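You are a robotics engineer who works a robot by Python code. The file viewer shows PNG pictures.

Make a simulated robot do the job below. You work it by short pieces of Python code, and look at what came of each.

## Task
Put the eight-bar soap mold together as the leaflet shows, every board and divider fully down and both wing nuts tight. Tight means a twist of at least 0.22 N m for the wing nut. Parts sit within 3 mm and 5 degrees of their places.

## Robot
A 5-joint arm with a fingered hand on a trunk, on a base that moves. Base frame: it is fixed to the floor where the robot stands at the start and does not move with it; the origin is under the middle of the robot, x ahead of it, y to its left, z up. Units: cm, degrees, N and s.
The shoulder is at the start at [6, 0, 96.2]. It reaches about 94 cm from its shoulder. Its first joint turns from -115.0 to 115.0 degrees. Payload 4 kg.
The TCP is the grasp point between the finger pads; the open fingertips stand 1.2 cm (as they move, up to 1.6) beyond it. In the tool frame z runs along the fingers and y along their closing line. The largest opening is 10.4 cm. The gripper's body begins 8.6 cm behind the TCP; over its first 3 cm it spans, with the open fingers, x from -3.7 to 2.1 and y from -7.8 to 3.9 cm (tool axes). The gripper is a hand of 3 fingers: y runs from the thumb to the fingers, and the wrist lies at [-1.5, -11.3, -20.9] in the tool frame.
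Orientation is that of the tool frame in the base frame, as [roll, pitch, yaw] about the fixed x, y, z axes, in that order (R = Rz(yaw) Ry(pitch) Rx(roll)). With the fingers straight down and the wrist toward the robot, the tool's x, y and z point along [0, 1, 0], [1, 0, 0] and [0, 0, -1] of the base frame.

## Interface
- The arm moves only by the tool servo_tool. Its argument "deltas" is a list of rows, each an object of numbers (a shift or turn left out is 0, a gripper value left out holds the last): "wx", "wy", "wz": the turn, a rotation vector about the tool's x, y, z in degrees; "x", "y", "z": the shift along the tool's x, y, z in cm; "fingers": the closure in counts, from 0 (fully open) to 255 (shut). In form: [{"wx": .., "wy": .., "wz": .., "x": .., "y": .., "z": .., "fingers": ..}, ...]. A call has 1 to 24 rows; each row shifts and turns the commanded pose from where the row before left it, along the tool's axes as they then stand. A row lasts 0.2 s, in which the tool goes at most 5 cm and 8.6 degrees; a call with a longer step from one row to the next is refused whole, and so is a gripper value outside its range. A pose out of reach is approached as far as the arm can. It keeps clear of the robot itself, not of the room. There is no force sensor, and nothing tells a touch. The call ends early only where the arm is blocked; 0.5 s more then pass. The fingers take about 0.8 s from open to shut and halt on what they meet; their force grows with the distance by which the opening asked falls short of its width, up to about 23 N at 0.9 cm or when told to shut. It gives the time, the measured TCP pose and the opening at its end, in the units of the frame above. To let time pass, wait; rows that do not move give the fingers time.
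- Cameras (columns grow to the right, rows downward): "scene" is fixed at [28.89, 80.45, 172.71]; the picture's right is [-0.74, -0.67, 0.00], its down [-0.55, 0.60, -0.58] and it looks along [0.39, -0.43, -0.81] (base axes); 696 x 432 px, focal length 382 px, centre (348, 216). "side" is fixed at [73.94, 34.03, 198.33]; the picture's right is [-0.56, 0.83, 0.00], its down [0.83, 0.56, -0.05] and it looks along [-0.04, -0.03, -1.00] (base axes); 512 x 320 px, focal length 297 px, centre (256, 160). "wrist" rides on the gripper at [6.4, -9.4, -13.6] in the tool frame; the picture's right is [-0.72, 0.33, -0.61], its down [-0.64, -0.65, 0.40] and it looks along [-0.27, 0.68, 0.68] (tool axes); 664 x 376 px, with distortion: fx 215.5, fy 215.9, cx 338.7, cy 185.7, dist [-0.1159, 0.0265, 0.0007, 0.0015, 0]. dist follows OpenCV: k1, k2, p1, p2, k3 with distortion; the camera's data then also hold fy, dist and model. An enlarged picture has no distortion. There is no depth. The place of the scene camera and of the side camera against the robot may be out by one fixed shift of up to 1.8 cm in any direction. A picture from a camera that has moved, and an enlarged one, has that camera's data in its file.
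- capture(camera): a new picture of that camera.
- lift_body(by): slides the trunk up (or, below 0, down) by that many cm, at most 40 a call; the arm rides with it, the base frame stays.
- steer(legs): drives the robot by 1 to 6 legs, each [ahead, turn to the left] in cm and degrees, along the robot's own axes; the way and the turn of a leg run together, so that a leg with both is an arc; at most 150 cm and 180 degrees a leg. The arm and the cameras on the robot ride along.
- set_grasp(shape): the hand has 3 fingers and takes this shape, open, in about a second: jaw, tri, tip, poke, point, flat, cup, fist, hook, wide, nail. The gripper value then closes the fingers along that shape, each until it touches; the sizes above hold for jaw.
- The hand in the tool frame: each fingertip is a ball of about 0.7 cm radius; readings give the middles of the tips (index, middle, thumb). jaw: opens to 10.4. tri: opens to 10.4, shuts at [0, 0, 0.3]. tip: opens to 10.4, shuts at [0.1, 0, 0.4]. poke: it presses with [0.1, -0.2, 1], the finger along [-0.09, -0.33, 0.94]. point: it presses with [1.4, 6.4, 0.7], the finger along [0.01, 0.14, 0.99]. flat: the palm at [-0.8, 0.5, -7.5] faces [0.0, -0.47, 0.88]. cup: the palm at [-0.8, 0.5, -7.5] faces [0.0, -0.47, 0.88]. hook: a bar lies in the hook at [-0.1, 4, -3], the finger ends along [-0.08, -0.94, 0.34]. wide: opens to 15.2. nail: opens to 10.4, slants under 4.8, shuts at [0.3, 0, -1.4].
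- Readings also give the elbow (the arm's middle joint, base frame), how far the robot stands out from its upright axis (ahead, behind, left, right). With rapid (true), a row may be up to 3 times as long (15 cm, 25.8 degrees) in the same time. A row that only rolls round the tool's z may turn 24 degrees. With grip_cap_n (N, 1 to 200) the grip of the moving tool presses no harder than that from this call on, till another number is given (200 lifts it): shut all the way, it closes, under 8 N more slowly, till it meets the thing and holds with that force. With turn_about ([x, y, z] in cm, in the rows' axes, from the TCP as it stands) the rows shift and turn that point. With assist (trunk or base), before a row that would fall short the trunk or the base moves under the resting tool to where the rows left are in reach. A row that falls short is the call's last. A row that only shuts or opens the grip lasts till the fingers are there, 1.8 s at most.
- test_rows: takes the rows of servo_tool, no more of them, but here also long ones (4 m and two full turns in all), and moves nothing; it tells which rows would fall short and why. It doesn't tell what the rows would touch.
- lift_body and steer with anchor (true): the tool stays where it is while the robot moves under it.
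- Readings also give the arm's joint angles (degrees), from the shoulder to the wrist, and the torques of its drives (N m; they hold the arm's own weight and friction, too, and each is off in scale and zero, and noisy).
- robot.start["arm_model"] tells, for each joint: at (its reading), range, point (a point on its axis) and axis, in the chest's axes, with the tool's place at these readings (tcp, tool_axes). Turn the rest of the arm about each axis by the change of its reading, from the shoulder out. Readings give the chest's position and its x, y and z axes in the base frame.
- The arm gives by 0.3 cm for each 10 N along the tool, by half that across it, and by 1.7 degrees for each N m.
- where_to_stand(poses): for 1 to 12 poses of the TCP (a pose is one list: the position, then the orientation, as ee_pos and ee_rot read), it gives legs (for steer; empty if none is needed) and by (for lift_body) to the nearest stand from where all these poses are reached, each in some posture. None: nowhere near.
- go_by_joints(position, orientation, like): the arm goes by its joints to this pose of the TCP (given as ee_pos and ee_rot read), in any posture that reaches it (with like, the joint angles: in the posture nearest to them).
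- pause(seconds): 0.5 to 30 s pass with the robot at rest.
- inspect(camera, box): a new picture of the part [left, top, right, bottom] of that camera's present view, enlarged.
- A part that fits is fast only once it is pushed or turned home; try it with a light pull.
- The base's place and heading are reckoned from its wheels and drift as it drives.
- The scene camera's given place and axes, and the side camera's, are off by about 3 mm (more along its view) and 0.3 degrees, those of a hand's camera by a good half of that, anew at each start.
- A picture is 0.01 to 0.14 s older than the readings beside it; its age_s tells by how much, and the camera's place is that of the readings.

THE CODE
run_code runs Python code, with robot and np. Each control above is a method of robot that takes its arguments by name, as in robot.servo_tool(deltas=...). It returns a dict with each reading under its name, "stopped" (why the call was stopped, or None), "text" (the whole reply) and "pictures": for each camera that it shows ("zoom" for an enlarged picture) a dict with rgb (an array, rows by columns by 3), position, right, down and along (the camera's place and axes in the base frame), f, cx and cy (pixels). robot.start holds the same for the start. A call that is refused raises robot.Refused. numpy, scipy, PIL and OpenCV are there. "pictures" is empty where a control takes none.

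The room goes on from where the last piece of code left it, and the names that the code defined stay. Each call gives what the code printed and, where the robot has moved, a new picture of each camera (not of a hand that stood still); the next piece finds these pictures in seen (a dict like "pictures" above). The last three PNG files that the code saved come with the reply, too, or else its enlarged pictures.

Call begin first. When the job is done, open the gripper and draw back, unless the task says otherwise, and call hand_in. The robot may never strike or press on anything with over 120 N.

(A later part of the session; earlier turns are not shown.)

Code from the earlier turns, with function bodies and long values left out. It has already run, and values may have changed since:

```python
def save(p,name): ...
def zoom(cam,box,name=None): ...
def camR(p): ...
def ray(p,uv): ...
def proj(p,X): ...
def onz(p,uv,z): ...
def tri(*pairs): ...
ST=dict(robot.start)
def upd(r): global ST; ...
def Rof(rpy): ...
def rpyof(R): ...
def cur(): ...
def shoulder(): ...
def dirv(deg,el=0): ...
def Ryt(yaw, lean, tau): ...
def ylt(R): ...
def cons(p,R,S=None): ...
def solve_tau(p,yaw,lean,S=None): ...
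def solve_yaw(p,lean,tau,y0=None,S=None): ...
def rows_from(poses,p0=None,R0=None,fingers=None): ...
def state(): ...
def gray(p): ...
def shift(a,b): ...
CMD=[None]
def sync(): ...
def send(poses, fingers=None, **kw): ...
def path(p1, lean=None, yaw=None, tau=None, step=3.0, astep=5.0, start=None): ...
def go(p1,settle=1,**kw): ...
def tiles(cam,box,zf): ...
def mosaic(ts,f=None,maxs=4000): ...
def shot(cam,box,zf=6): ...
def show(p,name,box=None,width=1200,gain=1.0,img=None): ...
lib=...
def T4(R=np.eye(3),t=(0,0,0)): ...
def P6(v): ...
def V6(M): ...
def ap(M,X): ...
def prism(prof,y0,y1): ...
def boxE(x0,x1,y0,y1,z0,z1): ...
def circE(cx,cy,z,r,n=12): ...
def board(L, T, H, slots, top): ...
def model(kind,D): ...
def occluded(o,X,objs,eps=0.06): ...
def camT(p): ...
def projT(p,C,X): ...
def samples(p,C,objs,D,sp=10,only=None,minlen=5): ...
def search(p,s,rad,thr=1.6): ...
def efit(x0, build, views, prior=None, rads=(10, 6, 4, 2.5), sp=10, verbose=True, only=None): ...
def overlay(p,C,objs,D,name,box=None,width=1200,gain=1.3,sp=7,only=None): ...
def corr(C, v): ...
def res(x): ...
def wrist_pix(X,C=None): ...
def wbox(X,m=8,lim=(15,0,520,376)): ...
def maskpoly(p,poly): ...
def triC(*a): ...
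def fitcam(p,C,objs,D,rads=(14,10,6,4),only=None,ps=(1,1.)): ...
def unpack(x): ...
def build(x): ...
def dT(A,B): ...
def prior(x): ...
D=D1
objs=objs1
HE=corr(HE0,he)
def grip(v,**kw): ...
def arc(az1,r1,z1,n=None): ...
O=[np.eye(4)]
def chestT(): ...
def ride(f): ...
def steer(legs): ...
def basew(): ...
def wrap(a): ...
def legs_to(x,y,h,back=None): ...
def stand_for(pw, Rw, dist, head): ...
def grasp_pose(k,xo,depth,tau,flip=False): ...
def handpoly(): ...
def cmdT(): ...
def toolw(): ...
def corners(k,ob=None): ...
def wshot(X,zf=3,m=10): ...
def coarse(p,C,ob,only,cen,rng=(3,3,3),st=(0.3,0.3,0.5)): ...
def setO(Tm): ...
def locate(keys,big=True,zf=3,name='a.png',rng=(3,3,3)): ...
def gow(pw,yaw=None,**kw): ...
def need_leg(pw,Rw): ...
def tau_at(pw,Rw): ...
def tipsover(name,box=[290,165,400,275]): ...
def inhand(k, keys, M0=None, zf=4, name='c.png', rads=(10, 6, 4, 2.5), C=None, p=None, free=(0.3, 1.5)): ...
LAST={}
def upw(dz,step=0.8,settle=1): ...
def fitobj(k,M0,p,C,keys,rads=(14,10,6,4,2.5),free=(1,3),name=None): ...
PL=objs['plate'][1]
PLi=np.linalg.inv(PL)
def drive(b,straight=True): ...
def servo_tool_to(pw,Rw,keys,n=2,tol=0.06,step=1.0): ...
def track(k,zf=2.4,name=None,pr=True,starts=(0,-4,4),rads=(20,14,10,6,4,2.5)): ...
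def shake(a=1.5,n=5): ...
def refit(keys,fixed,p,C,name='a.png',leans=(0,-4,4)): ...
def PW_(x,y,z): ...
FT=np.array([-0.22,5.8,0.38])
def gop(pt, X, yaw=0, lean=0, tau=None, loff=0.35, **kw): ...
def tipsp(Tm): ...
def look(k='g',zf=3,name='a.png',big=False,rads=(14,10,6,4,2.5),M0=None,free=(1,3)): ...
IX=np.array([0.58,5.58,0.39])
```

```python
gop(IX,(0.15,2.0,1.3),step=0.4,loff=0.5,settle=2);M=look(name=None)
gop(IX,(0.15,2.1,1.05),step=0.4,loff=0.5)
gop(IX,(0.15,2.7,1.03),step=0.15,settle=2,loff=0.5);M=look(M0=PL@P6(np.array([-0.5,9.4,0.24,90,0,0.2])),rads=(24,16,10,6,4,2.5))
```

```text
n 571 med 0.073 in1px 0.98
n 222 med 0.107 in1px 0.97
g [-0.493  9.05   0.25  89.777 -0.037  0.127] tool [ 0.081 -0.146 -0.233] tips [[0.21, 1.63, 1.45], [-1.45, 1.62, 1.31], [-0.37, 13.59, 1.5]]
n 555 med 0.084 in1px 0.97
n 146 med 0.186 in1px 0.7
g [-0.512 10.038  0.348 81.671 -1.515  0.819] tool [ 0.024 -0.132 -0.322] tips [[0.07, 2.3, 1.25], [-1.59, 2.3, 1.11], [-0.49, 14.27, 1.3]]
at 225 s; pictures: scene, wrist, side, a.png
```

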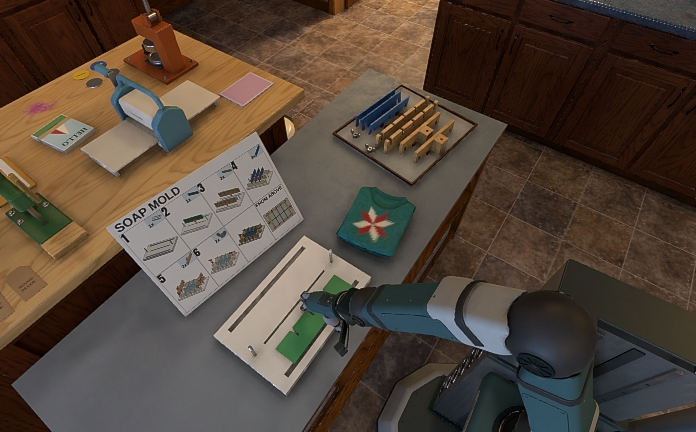

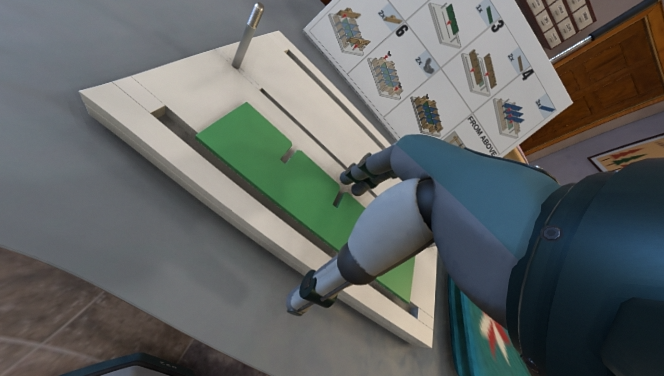

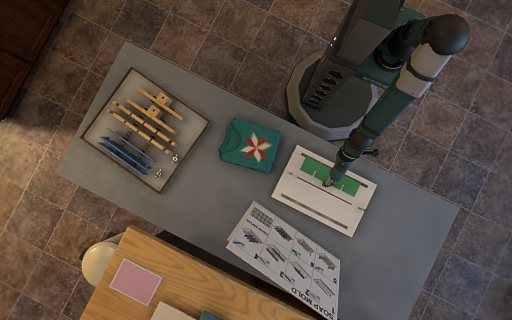

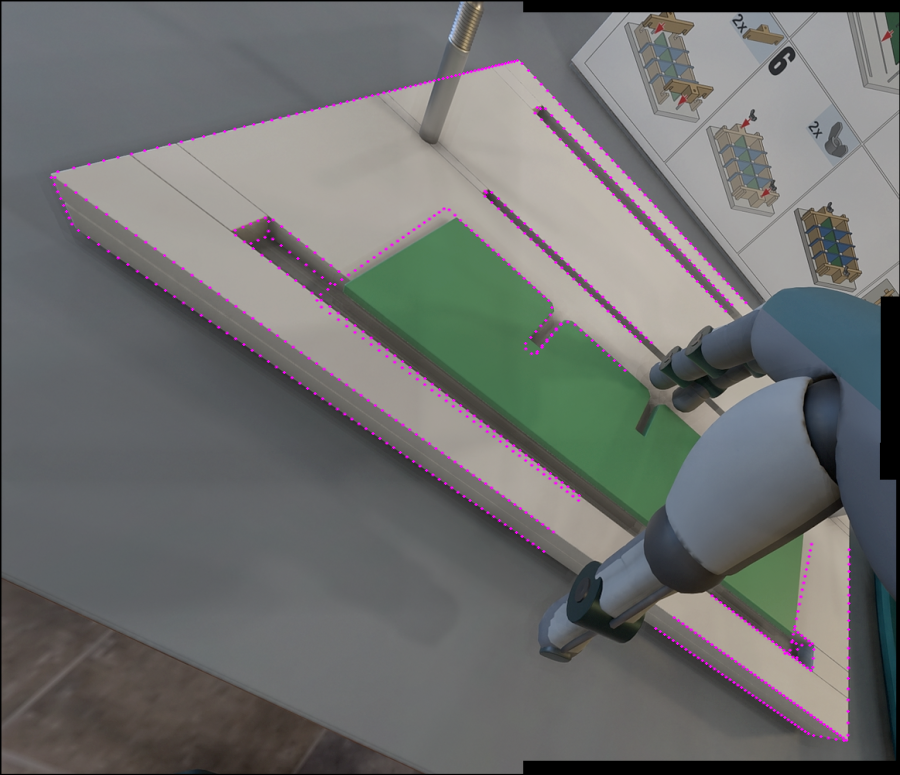

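```python
def fitobj(k,M0,p,C,keys,rads=(14,10,6,4,2.5),free=(1,3),name=None,starts=None):
    ob={q:objs[q] for q in keys if q!=k};kind=objs[k][0];fr=np.repeat(free,3) if len(free)==2 else np.array(free);best=None
    for Ms in ([M0] if starts is None else starts):
      for rr in (rads,rads[-3:]):
        bd=lambda x:([C],dict(ob,**{k:(kind,Ms@P6(x))}),D)
        x,inf=efit(np.zeros(6),bd,[p],lambda x:x/fr,rads=rr,sp=8,only=[k],verbose=False);n,m=inf['per'].get((0,k),(0,9))
        if best is None or n/(1+m)>best[0]:best=(n/(1+m),bd(x)[1],n,m)
    print('fit',k,best[2:]);ob=best[1]
    if name: overlay(p,C,ob,D,name,width=900)
    return ob[k][1]
FLAT=(1,.01,1,.02,3,.02)
def flatM(x,y,a): return PL@P6(np.array([x,y,0.243,90,0,a]))
def rel(dx=0,dy=0,dz=0,step=0.15,settle=2):
    p,R=CMD[0];d=np.linalg.inv(O[0])[:3,:3]@PL[:3,:3]@np.array([dx,dy,dz],float);return go(p+d,yaw=ylt(R)[0],step=step,settle=settle)
print(ST['fingertips'])
rel(dz=-0.15);rel(dy=0.45);M=look(M0=flatM(-0.5,9.45,0.1),free=FLAT)
```

```text
[[0.59, 5.95, 0.23], [-1.07, 5.95, 0.38], [0.03, -6.02, 0.21]]
n 540 med 0.064 in1px 0.98
fit g (211, 0.32)
g [-0.423  9.285  0.247 89.998 -0.    -0.454] tool [ 0.065 -0.106 -0.253] tips [[0.18, 2.8, 1.16], [-1.48, 2.79, 1.02], [-0.39, 14.77, 1.21]]
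at 230 s; pictures: scene, wrist, side, a.png
```

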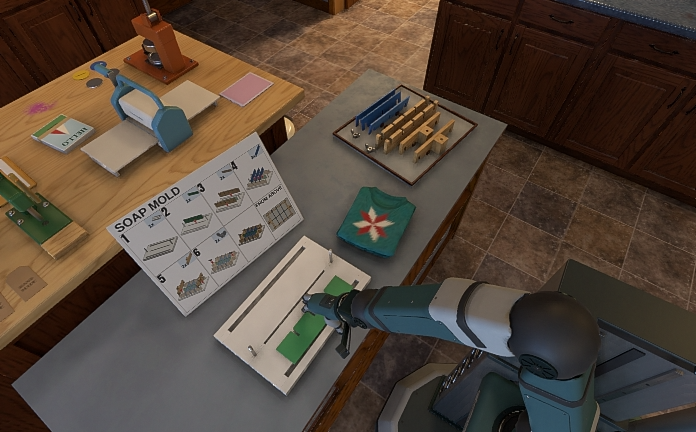

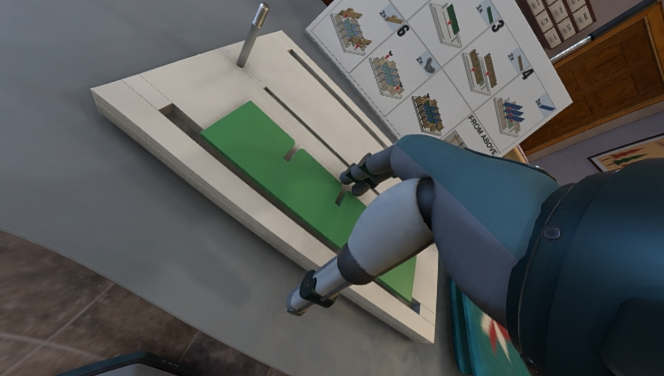

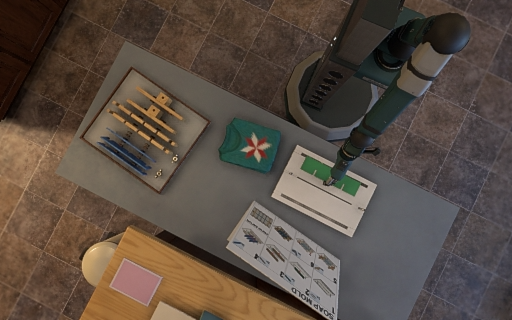

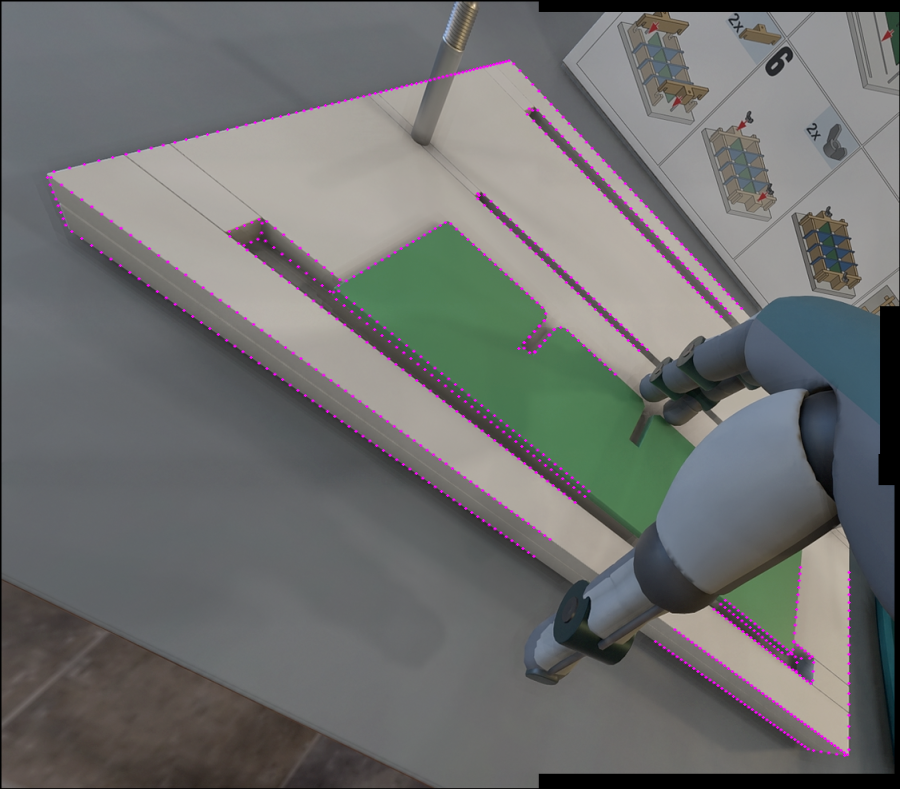

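```python
rel(dy=-0.5,step=0.3,settle=0);rel(dx=2.2,step=0.7,settle=1);rel(dy=0.72);M=look(M0=flatM(-0.45,9.5,0),free=FLAT)
```

```text
n 489 med 0.071 in1px 0.97
fit g (197, 0.31)
g [-0.434  9.322  0.246 89.998  0.    -0.45 ] tool [0.048 0.185 1.516] tips [[2.32, 2.9, 1.26], [0.66, 2.82, 1.05], [1.74, 14.87, 1.23]]
at 237 s; pictures: scene, wrist, side, a.png
```

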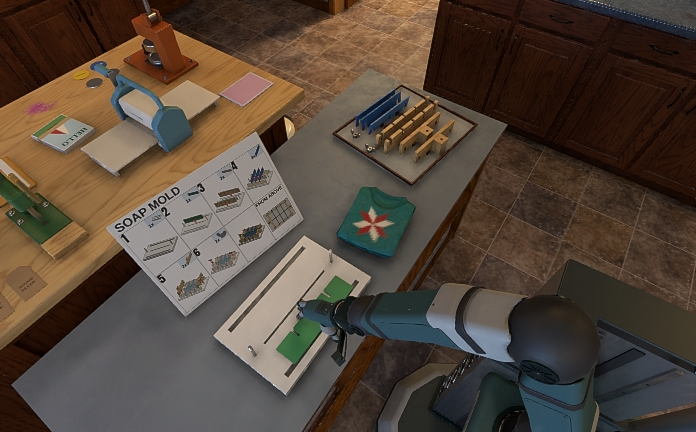

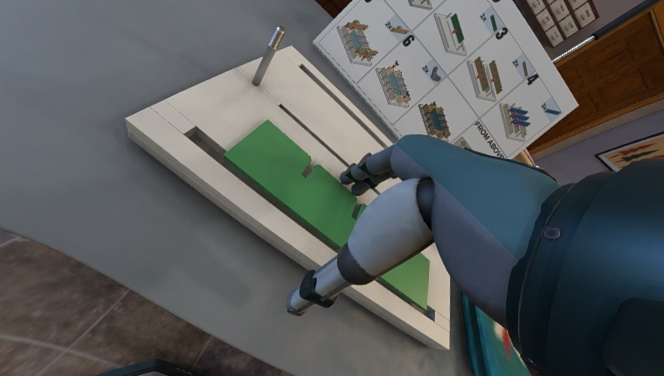

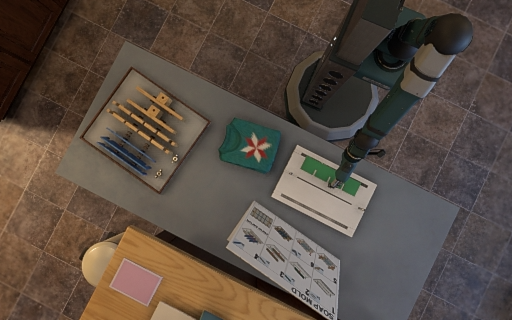

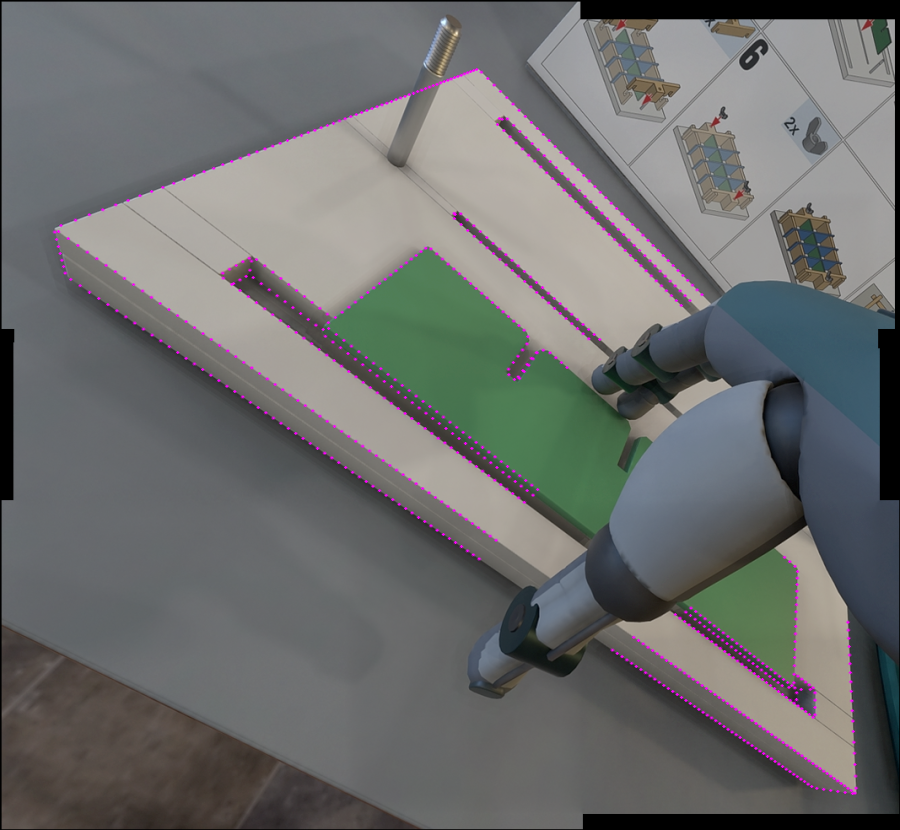

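```python
rel(dz=-0.08,settle=0)
for i in range(3):
    rel(dy=0.12);M=look(free=FLAT);v=V6(PLi@M)
    if v[1]+abs(v[5])*0.21>9.53:break
```

```text
n 483 med 0.079 in1px 0.98
fit g (197, 0.31)
g [-0.439  9.613  0.249 89.997  0.001  0.155] tool [0.105 0.192 1.53 ] tips [[2.41, 3.06, 1.14], [0.7, 3.06, 0.94], [1.82, 15.03, 1.11]]
at 241 s; pictures: scene, wrist, side, a.png
```

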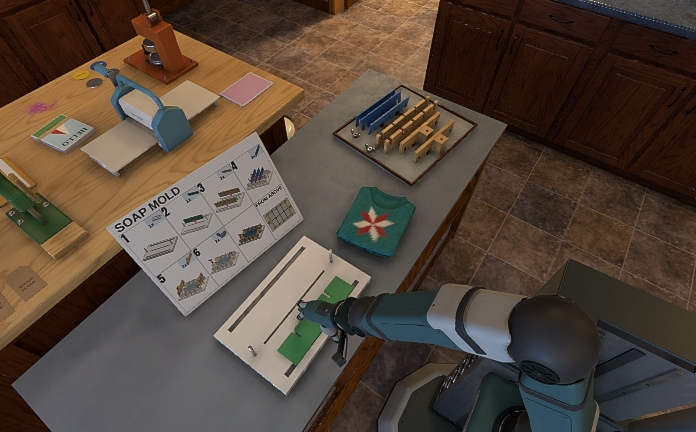

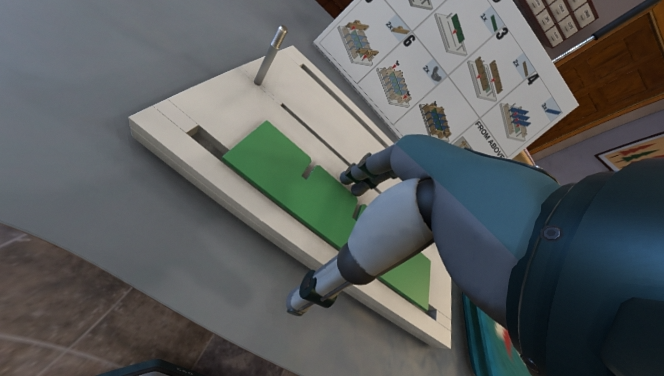

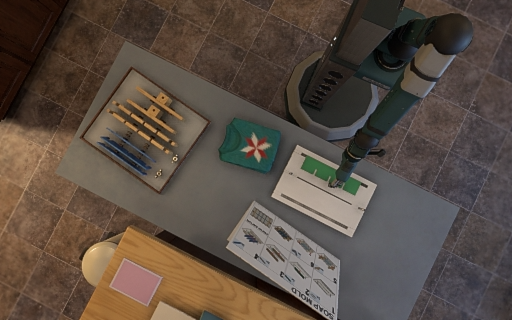

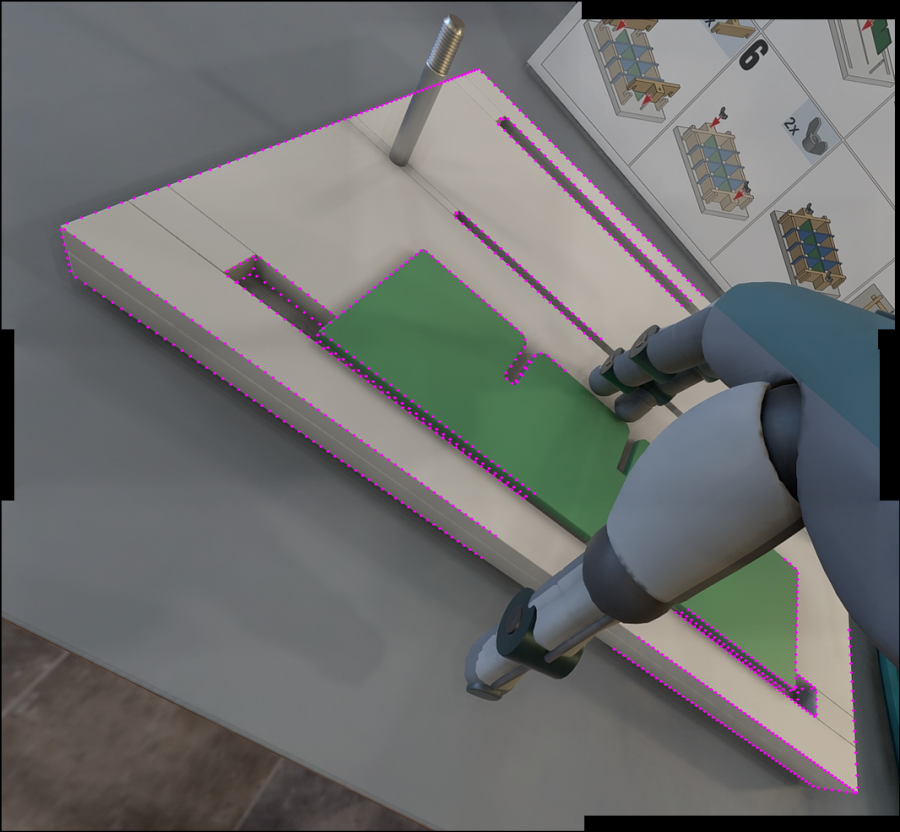

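```python
rel(dy=-0.6,step=0.3,settle=0);rel(dz=2.5,step=1,settle=0)
TH=np.array([0.03,-6.0,0.2])
gop(TH,(-0.45,9.35,3.2),lean=5,step=1.5);gop(TH,(-0.45,9.35,1.8),lean=5,step=0.6,settle=2);M=look(free=FLAT,name=None)
gop(TH,(-0.45,9.35,1.45),lean=5,step=0.3,settle=2);M=look(free=FLAT);tipsover('b.png',[250,265,360,327])
zoom('scene',[270,275,386,347],'c.png')
```

```text
n 639 med 0.101 in1px 1.0
fit g (361, 0.29)
g [-0.486  9.71   0.252 89.995 -0.     0.319] tool [-0.096  5.038 -0.101] tips [[0.18, -2.51, 2.71], [-1.53, -2.52, 2.56], [-0.36, 9.41, 1.68]]
n 645 med 0.094 in1px 0.99
fit g (368, 0.34)
g [-0.48   9.711  0.254 89.993 -0.001  0.326] tool [-0.152  5.039 -0.198] tips [[0.04, -2.5, 2.46], [-1.67, -2.51, 2.3], [-0.49, 9.43, 1.43]]
[[0.59, 5.95, 0.23], [-1.12, 5.95, 0.39], [0.03, -6.02, 0.21]]
at 256 s; pictures: scene, wrist, side, a.png, b.png, c.png
```

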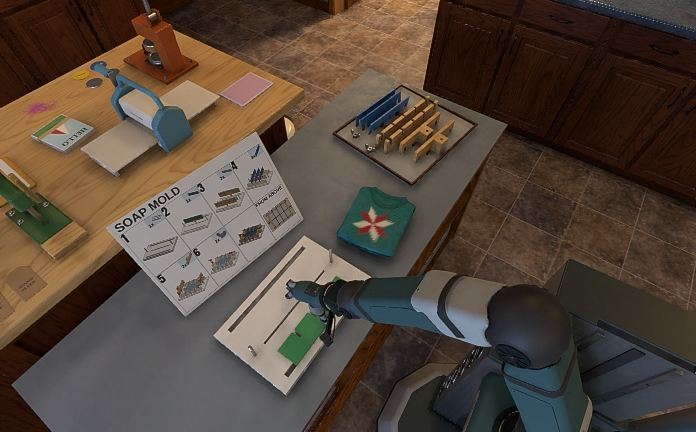

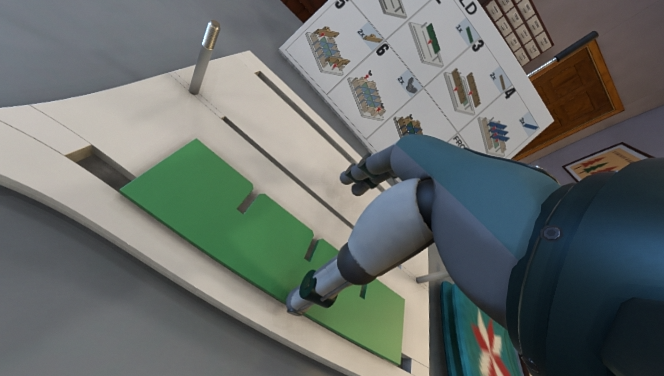

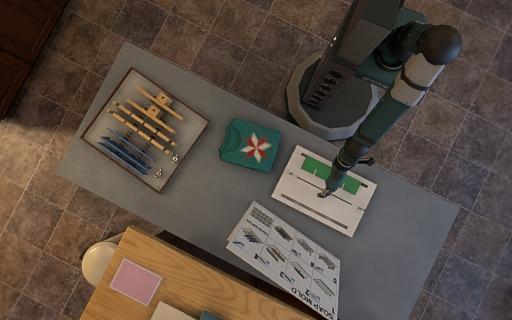

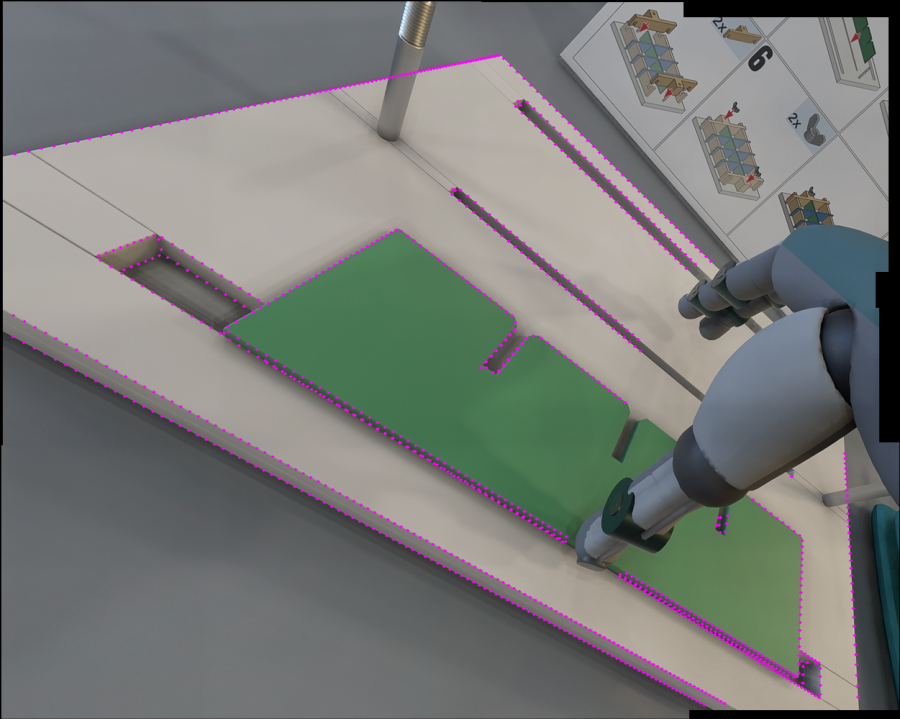

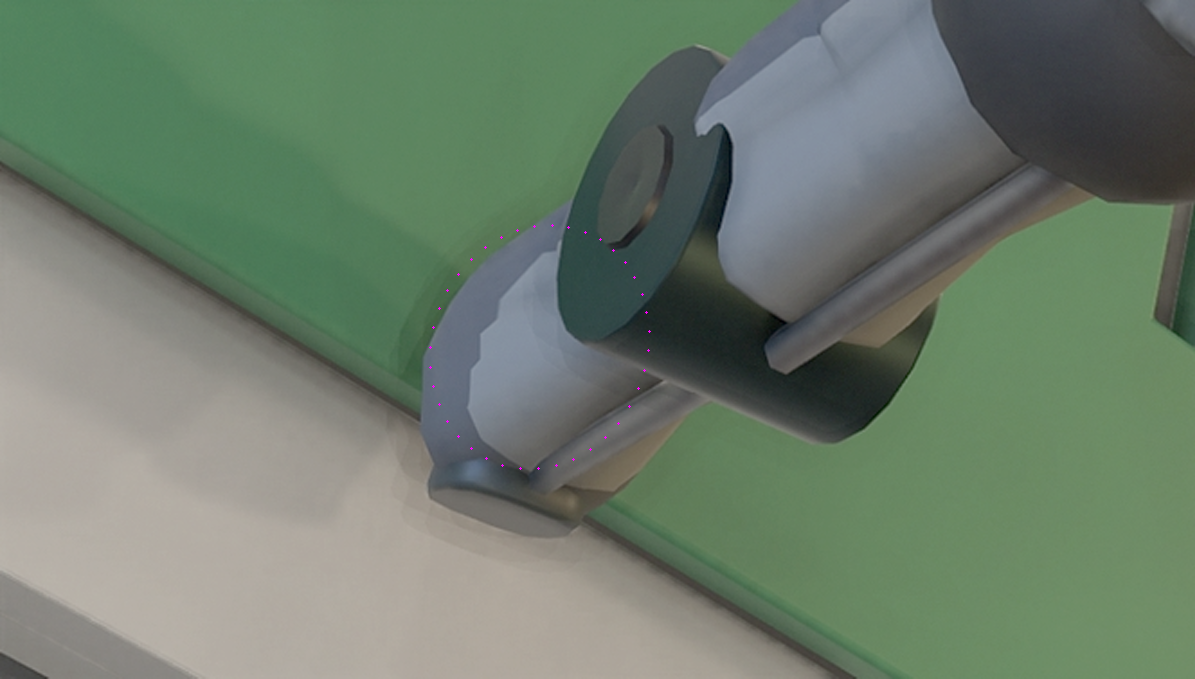

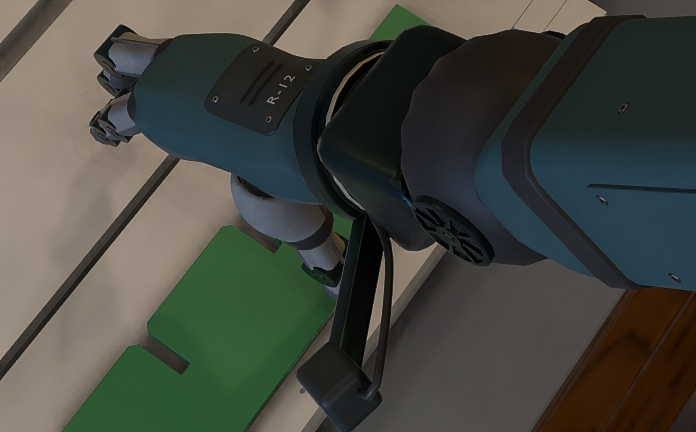

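```python
def tiltM(x,s,th,a=0):
    # board pivoting on the near groove's far edge, overhang s, raised by th degrees
    return PL@T4(t=[x,D['G']-D['qw']/2,0])@P6(np.array([0,0,0,0,0,a]))@P6(np.array([0,0,0,-th,0,0]))@P6(np.array([0,s,0.243,90,0,0]))
def lookt(ths=(0,8,16,24,32,40,48),name='a.png',s=1.12):
    ob={'plate':objs['plate']};p=wshot(np.concatenate([corners('plate'),corners('g')]),3);C=toolw()@HE
    C,x=fitcam(p,C,dict(ob,g=objs['g']),D,rads=(12,8,5,2.5),only=['plate']);Tm=C@np.linalg.inv(HE)
    x0=V6(PLi@objs['g'][1])[0]
    M=fitobj('g',None,p,C,['plate'],free=(.5,.15,.4,5,.7,.7),name=name,starts=[tiltM(x0,s,t) for t in ths]);objs['g']=('green',M);LAST.update(p=p,C=C,Tm=Tm)
    print(V6(PLi@M),'tips',np.round(tipsp(Tm),2).tolist(),'cmd thumb',np.round(tipsp(toolw())[2],2))
rel(dy=-0.1,dz=-0.25,step=0.1);lookt((0,8),name=None)
rel(dy=-0.2,dz=-0.05,step=0.07);lookt((0,8,16))
```

```text
n 649 med 0.105 in1px 0.98
fit g (383, 0.32)
[-0.482  9.705  0.228 89.561 -0.017  0.312] tips [[0.04, -2.7, 2.24], [-1.68, -2.71, 2.09], [-0.49, 9.23, 1.21]] cmd thumb [-0.49  9.32  1.14]
n 650 med 0.109 in1px 0.97
fit g (392, 0.29)
[-0.483  9.704  0.227 89.553 -0.012  0.3  ] tips [[0.01, -2.84, 2.24], [-1.7, -2.85, 2.08], [-0.52, 9.08, 1.2]] cmd thumb [-0.49  9.12  1.09]
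at 265 s; pictures: scene, wrist, side, a.png
```

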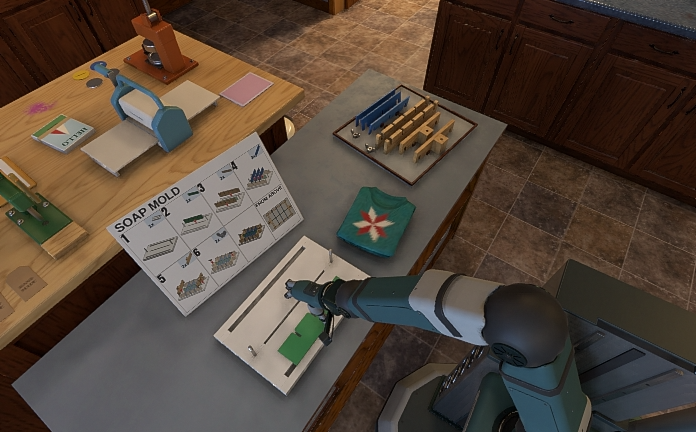

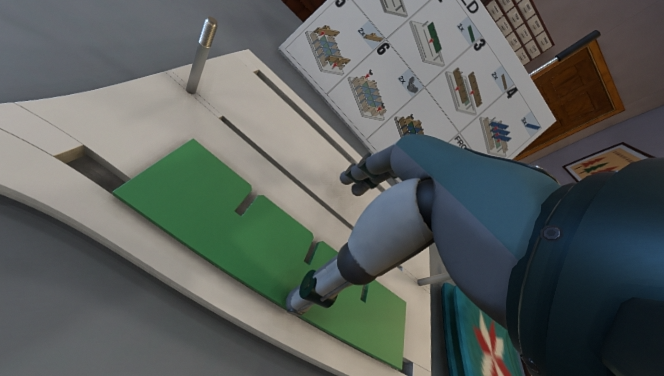

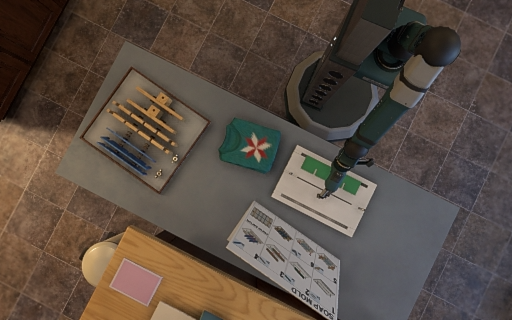

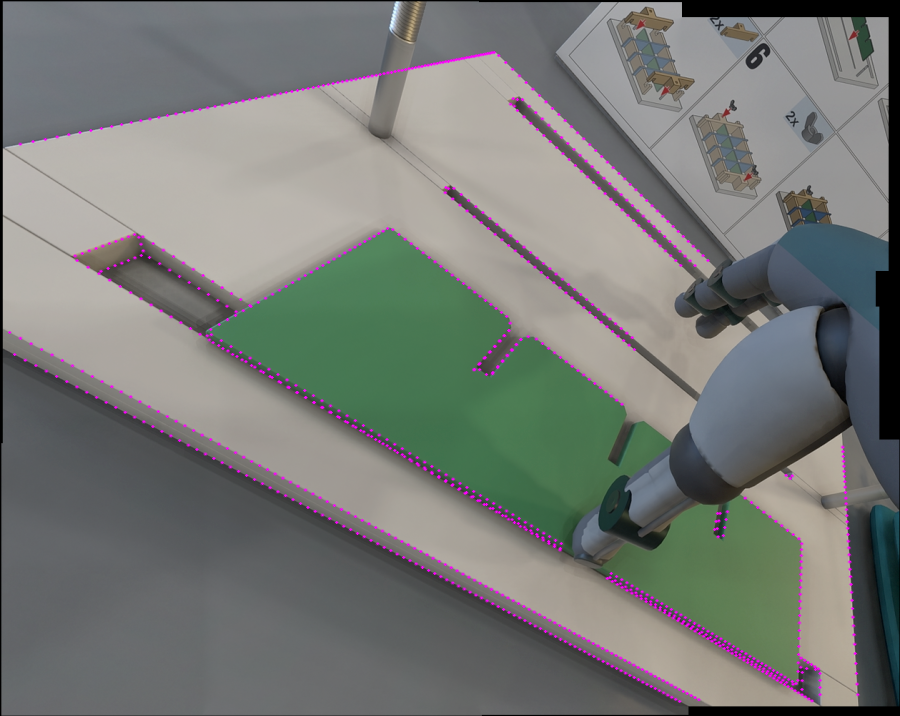

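```python
rel(dz=-0.15,step=0.1);lookt((0,8),name=None)
for i in range(3):
    rel(dy=-0.12,step=0.06);lookt((0,8,16));v=V6(PLi@objs['g'][1])
    if v[1]+abs(v[5])*0.21<9.66 or v[3]<87:break
tipsover('b.png',[250,265,360,327])
```

```text
n 654 med 0.109 in1px 0.97
fit g (400, 0.31)
[-0.471  9.703  0.231 89.596  0.019  0.264] tips [[0.08, -2.93, 2.13], [-1.63, -2.94, 1.98], [-0.49, 8.86, 1.23]] cmd thumb [-0.53  8.98  1.07]
n 655 med 0.151 in1px 0.96
fit g (314, 0.53)
[-0.442  9.596  0.251 90.782  0.167  0.323] tips [[0.13, -2.99, 2.06], [-1.58, -3.0, 1.9], [-0.43, 8.95, 1.17]] cmd thumb [-0.53  9.01  1.06]
n 664 med 0.111 in1px 0.98
fit g (247, 0.05)
[-0.434  9.762  0.016 75.598  0.658 -0.175] tips [[0.03, -3.17, 2.08], [-1.68, -3.18, 1.93], [-0.49, 8.23, 1.23]] cmd thumb [-0.48  8.36  1.11]
[[0.59, 5.95, 0.23], [-1.12, 5.95, 0.39], [0.04, -5.48, 0.09]]
at 280 s; pictures: scene, wrist, side, a.png, b.png
```

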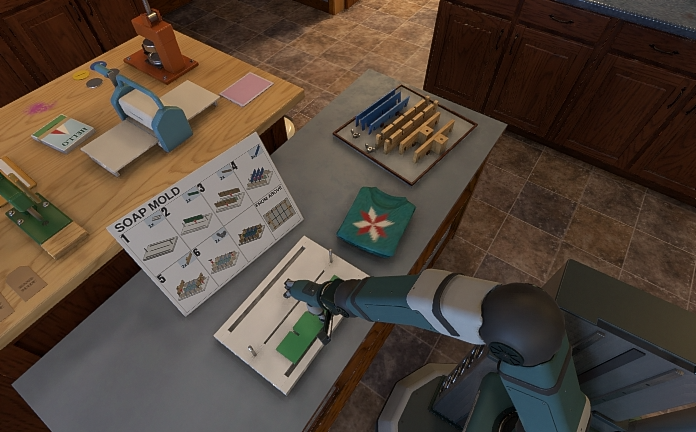

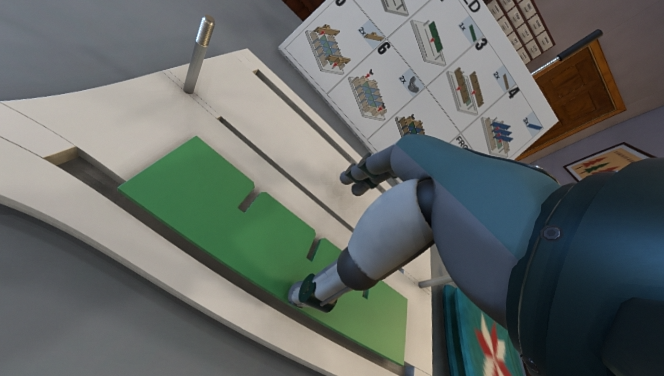

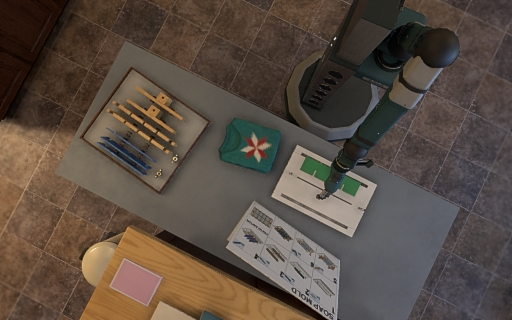

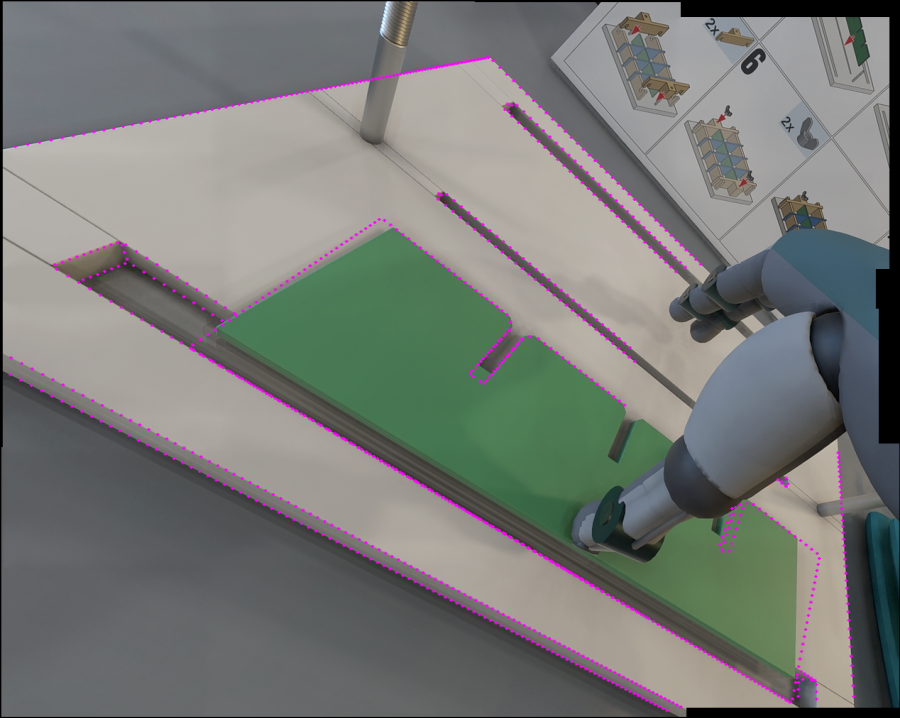

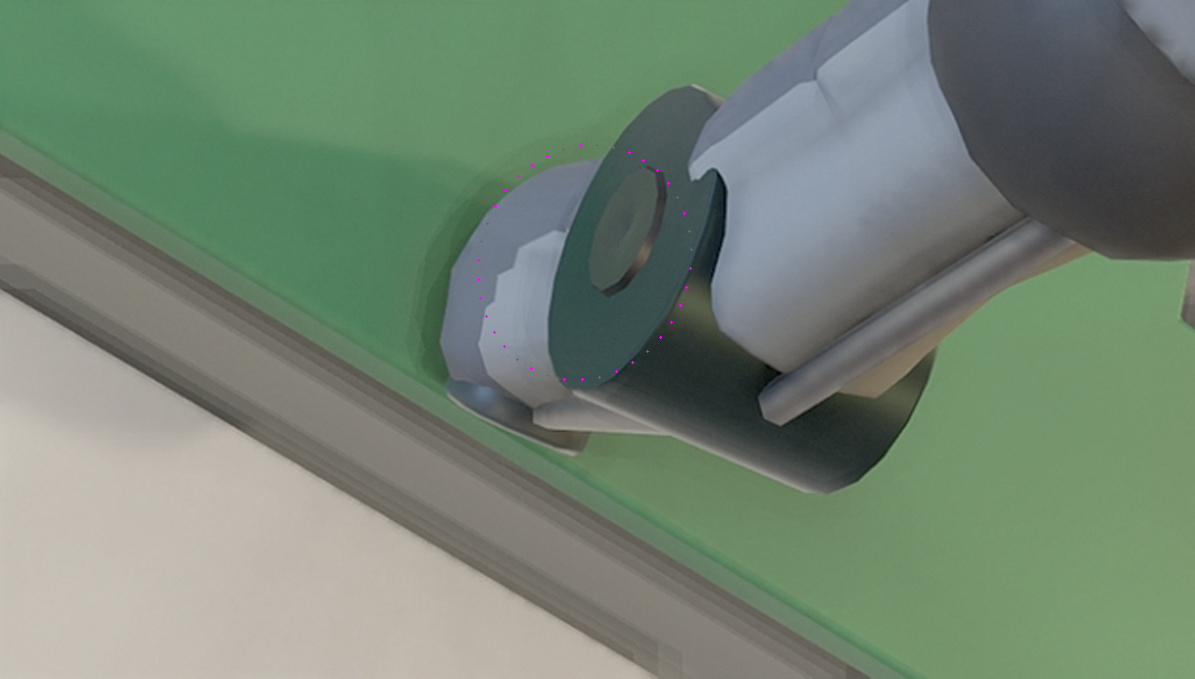

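```python
rel(dz=1,step=0.3,settle=0);rel(dz=6,step=2)
src=lib[lib.index('def search'):lib.index('def overlay')]
src=src.replace("def search(p,s,rad,thr=1.6):","def search(p,s,rad,thr=1.6,kind=None):")
src=src.replace("    sc=np.where(pk,","""    if kind in COL:
        m=COL[kind](V)[:,1:-1];mm=m.copy()
        for sh in (3,4,5): mm[:,sh:]|=m[:,:-sh];mm[:,:-sh]|=m[:,sh:]
        pk&=mm
        if rad>5:
            f=m.astype(float);ch=np.zeros_like(f);ch[:,4:-4]=np.abs(f[:,8:]-f[:,:-8]);G=G*(0.4+0.6*ch)
    sc=np.where(pk,""")
src=src.replace("c=search(p,s,rad*p.get('rs',1))","c=search(p,s,rad*p.get('rs',1),kind=objs[k][0])")
wood=lambda V:(V[...,0]>V[...,2]*1.2)&(V[...,0]>V[...,1]*1.05)
COL={'green':lambda V:(V[...,1]>1.10*V[...,0])&(V[...,1]>1.04*V[...,2]),'blue':lambda V:(V[...,2]>1.17*V[...,0])&(V[...,2]>1.04*V[...,1]),'side':wood,'end':wood}
exec(src)
M=look(M0=flatM(-0.45,9.0,0.2),free=FLAT,name='a.png')
r=upd(robot.set_grasp(shape='poke'));print(r['text']);tipsover('b.png',[270,140,430,280])
```

```text
n 575 med 0.079 in1px 0.99
fit g (329, 0.29)
g [-0.481  9.102  0.246 89.999  0.001  0.387] tool [-0.127  5.118 -0.177] tips [[0.13, -3.21, 9.08], [-1.58, -3.22, 8.92], [-0.45, 8.63, 8.09]]
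clock: 286.0
ee_pos: [59.97, 63.94, 87.32]
ee_rot: [174.9, 0.1, 100.5]
grip_width: 0.0
shape: poke
fingertips: [[0.21, 0.35, 0.4], [-0.89, -0.24, -4.54], [1.24, 0.09, -3.81]]
joint angles: [93.8, 15.6, 0.0, 115.8, 0.0, 6.5, -0.2]
joint torques: [-1.0, -14.95, 0.09, -9.87, -0.03, -0.62, 0.08]
elbow: [18.73, 54.71, 128.09]
trunk travel left (down, up): [-47.5, 51.5]
robot x, y, heading: [7.63, 46.51, 104.0]
stands out: [28.6, 28.6, 32.6, 59.1]
chest position: [7.7, 46.78, 96.24]
chest axes: [[-0.2438, 0.9698, 0.0], [-0.9698, -0.2438, 0.0], [0.0, 0.0, 1.0]]
[[0.21, 0.35, 0.4], [-0.89, -0.24, -4.54], [1.24, 0.09, -3.81]]
at 286 s; pictures: scene, wrist, side, a.png, b.png
```

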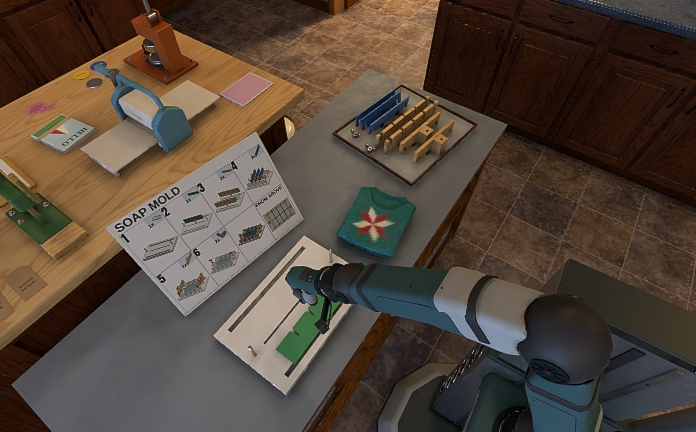

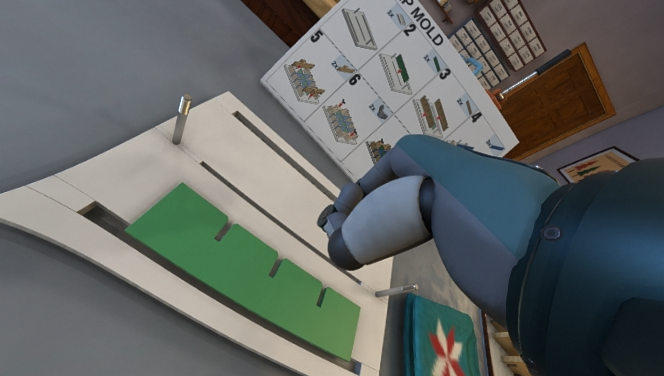

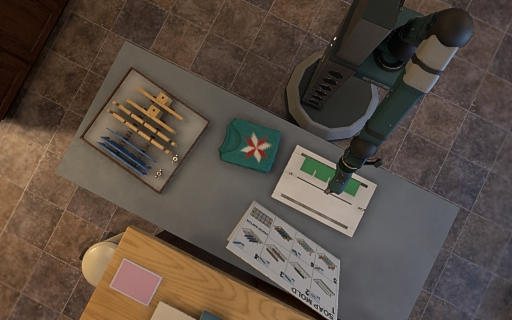

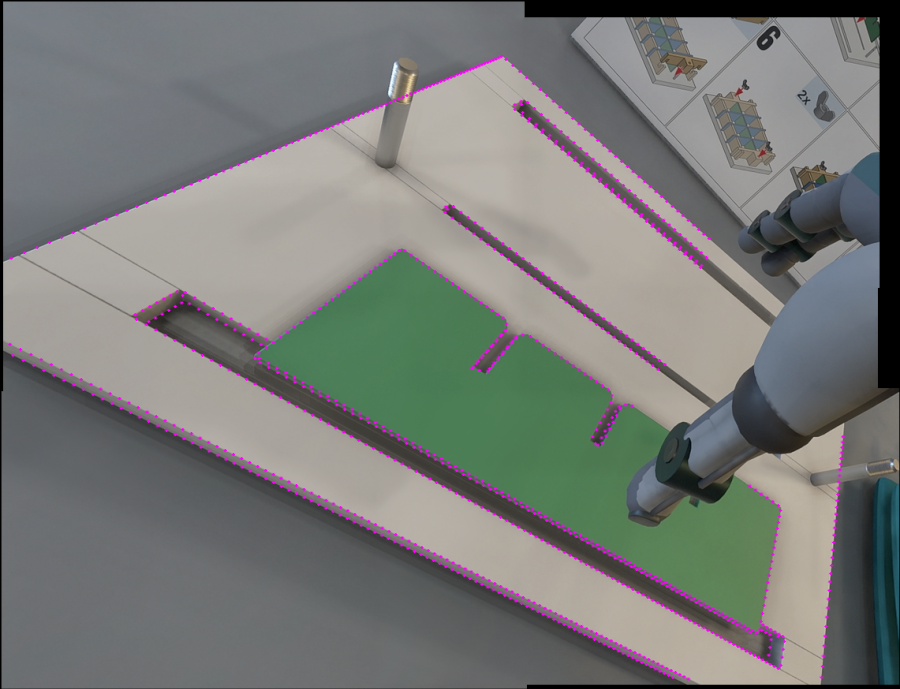

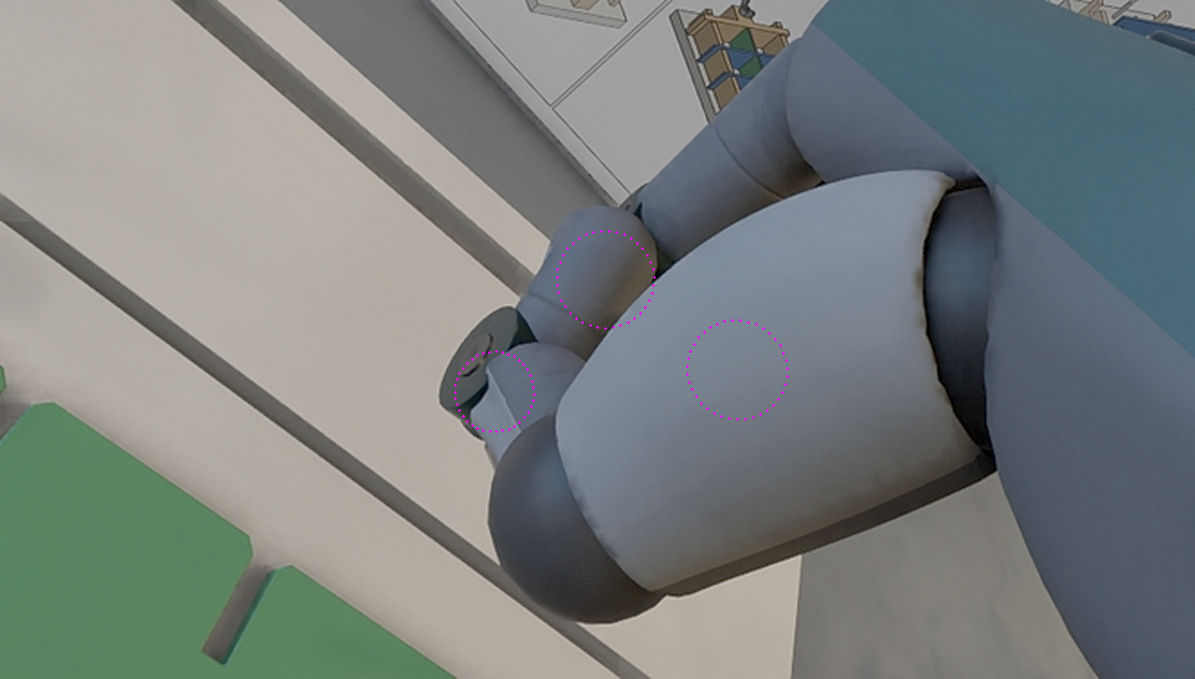

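```python
POKEH=[(314,222),(322,205),(335,200),(340,183),(358,180),(375,158),(395,143),(405,132),(470,146),(560,178),(620,160),(620,376),(525,376),(505,335),(465,300),(432,248),(375,268),(352,273),(332,268),(324,250),(325,236)]
_hp=handpoly
def handpoly(): return POKEH if ST['shape']=='poke' else _hp()
PK=np.array([0.21,0.35,0.4])
gop(PK,(-1.5,1.6,4),lean=10,step=1.5);gop(PK,(-1.5,1.6,1.6),lean=10,step=0.8,settle=2);M=look(free=FLAT,name=None)
gop(PK,(-1.5,1.7,1.0),lean=10,step=0.3,settle=2);M=look(free=FLAT,name=None)
rel(dy=0.5)
for i in range(8):
    M=look(free=FLAT,rads=(10,6,4,2.5));v=V6(PLi@M)
    if v[1]>9.44:break
    rel(dy=min(0.3,(9.53-v[1])*0.8),step=0.1)
```

```text
n 427 med 0.224 in1px 0.8
fit g (278, 0.6)
g [-0.19   9.062  0.247 89.999 -0.     0.247] tool [-0.577 10.627 -2.063] tips [[-1.07, 2.0, 1.35], [-2.01, 3.23, 6.21], [-0.61, 3.04, 5.58]]
n 478 med 0.485 in1px 0.68
fit g (349, 0.32)
g [-0.172  9.071  0.245 89.999 -0.001 -0.314] tool [-0.021 10.649 -2.974] tips [[-1.58, 2.2, 1.0], [-2.45, 3.42, 5.88], [-1.06, 3.24, 5.23]]
n 741 med 0.088 in1px 0.99
fit g (448, 0.29)
g [-0.471  9.102  0.251 89.995 -0.001  0.383] tool [ 0.805  9.782 -2.519] tips [[-2.02, 2.74, 1.29], [-2.95, 3.88, 6.18], [-1.55, 3.74, 5.54]]
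n 756 med 0.084 in1px 0.98
fit g (433, 0.21)
g [-0.476  9.106  0.254 89.992 -0.002  0.39 ] tool [ 0.798  9.809 -2.511] tips [[-2.03, 3.08, 1.18], [-2.96, 4.22, 6.07], [-1.56, 4.08, 5.43]]
n 763 med 0.082 in1px 0.98
fit g (423, 0.2)
g [-0.479  9.108  0.257 89.99  -0.003  0.394] tool [ 0.782  9.81  -2.532] tips [[-2.07, 3.39, 1.16], [-2.99, 4.53, 6.05], [-1.6, 4.38, 5.41]]
n 761 med 0.078 in1px 0.98
fit g (419, 0.2)
g [-0.48   9.109  0.258 89.988 -0.005  0.39 ] tool [ 0.79   9.782 -2.511] tips [[-2.04, 3.52, 1.24], [-2.97, 4.65, 6.14], [-1.57, 4.51, 5.49]]
n 761 med 0.075 in1px 0.98
fit g (404, 0.22)
g [-0.481  9.109  0.258 89.986 -0.006  0.397] tool [ 0.783  9.784 -2.514] tips [[-2.04, 3.91, 1.21], [-2.97, 5.05, 6.1], [-1.57, 4.91, 5.46]]
n 774 med 0.084 in1px 0.97
fit g (389, 0.25)
g [-0.477  9.109  0.258 89.984 -0.008  0.4  ] tool [ 0.774  9.778 -2.53 ] tips [[-2.04, 4.27, 1.2], [-2.96, 5.41, 6.09], [-1.57, 5.27, 5.45]]
n 784 med 0.087 in1px 0.96
fit g (383, 0.27)
g [-0.477  9.11   0.258 89.982 -0.009  0.404] tool [ 0.746  9.778 -2.559] tips [[-2.07, 4.34, 1.18], [-3.0, 5.67, 6.09], [-1.61, 5.53, 5.44]]
n 793 med 0.088 in1px 0.95
fit g (379, 0.25)
g [-0.479  9.11   0.258 89.98  -0.01   0.401] tool [ 0.756  9.794 -2.55 ] tips [[-2.05, 4.57, 1.18], [-2.98, 5.91, 6.09], [-1.59, 5.76, 5.44]]
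at 301 s; pictures: scene, wrist, side, a.png
```

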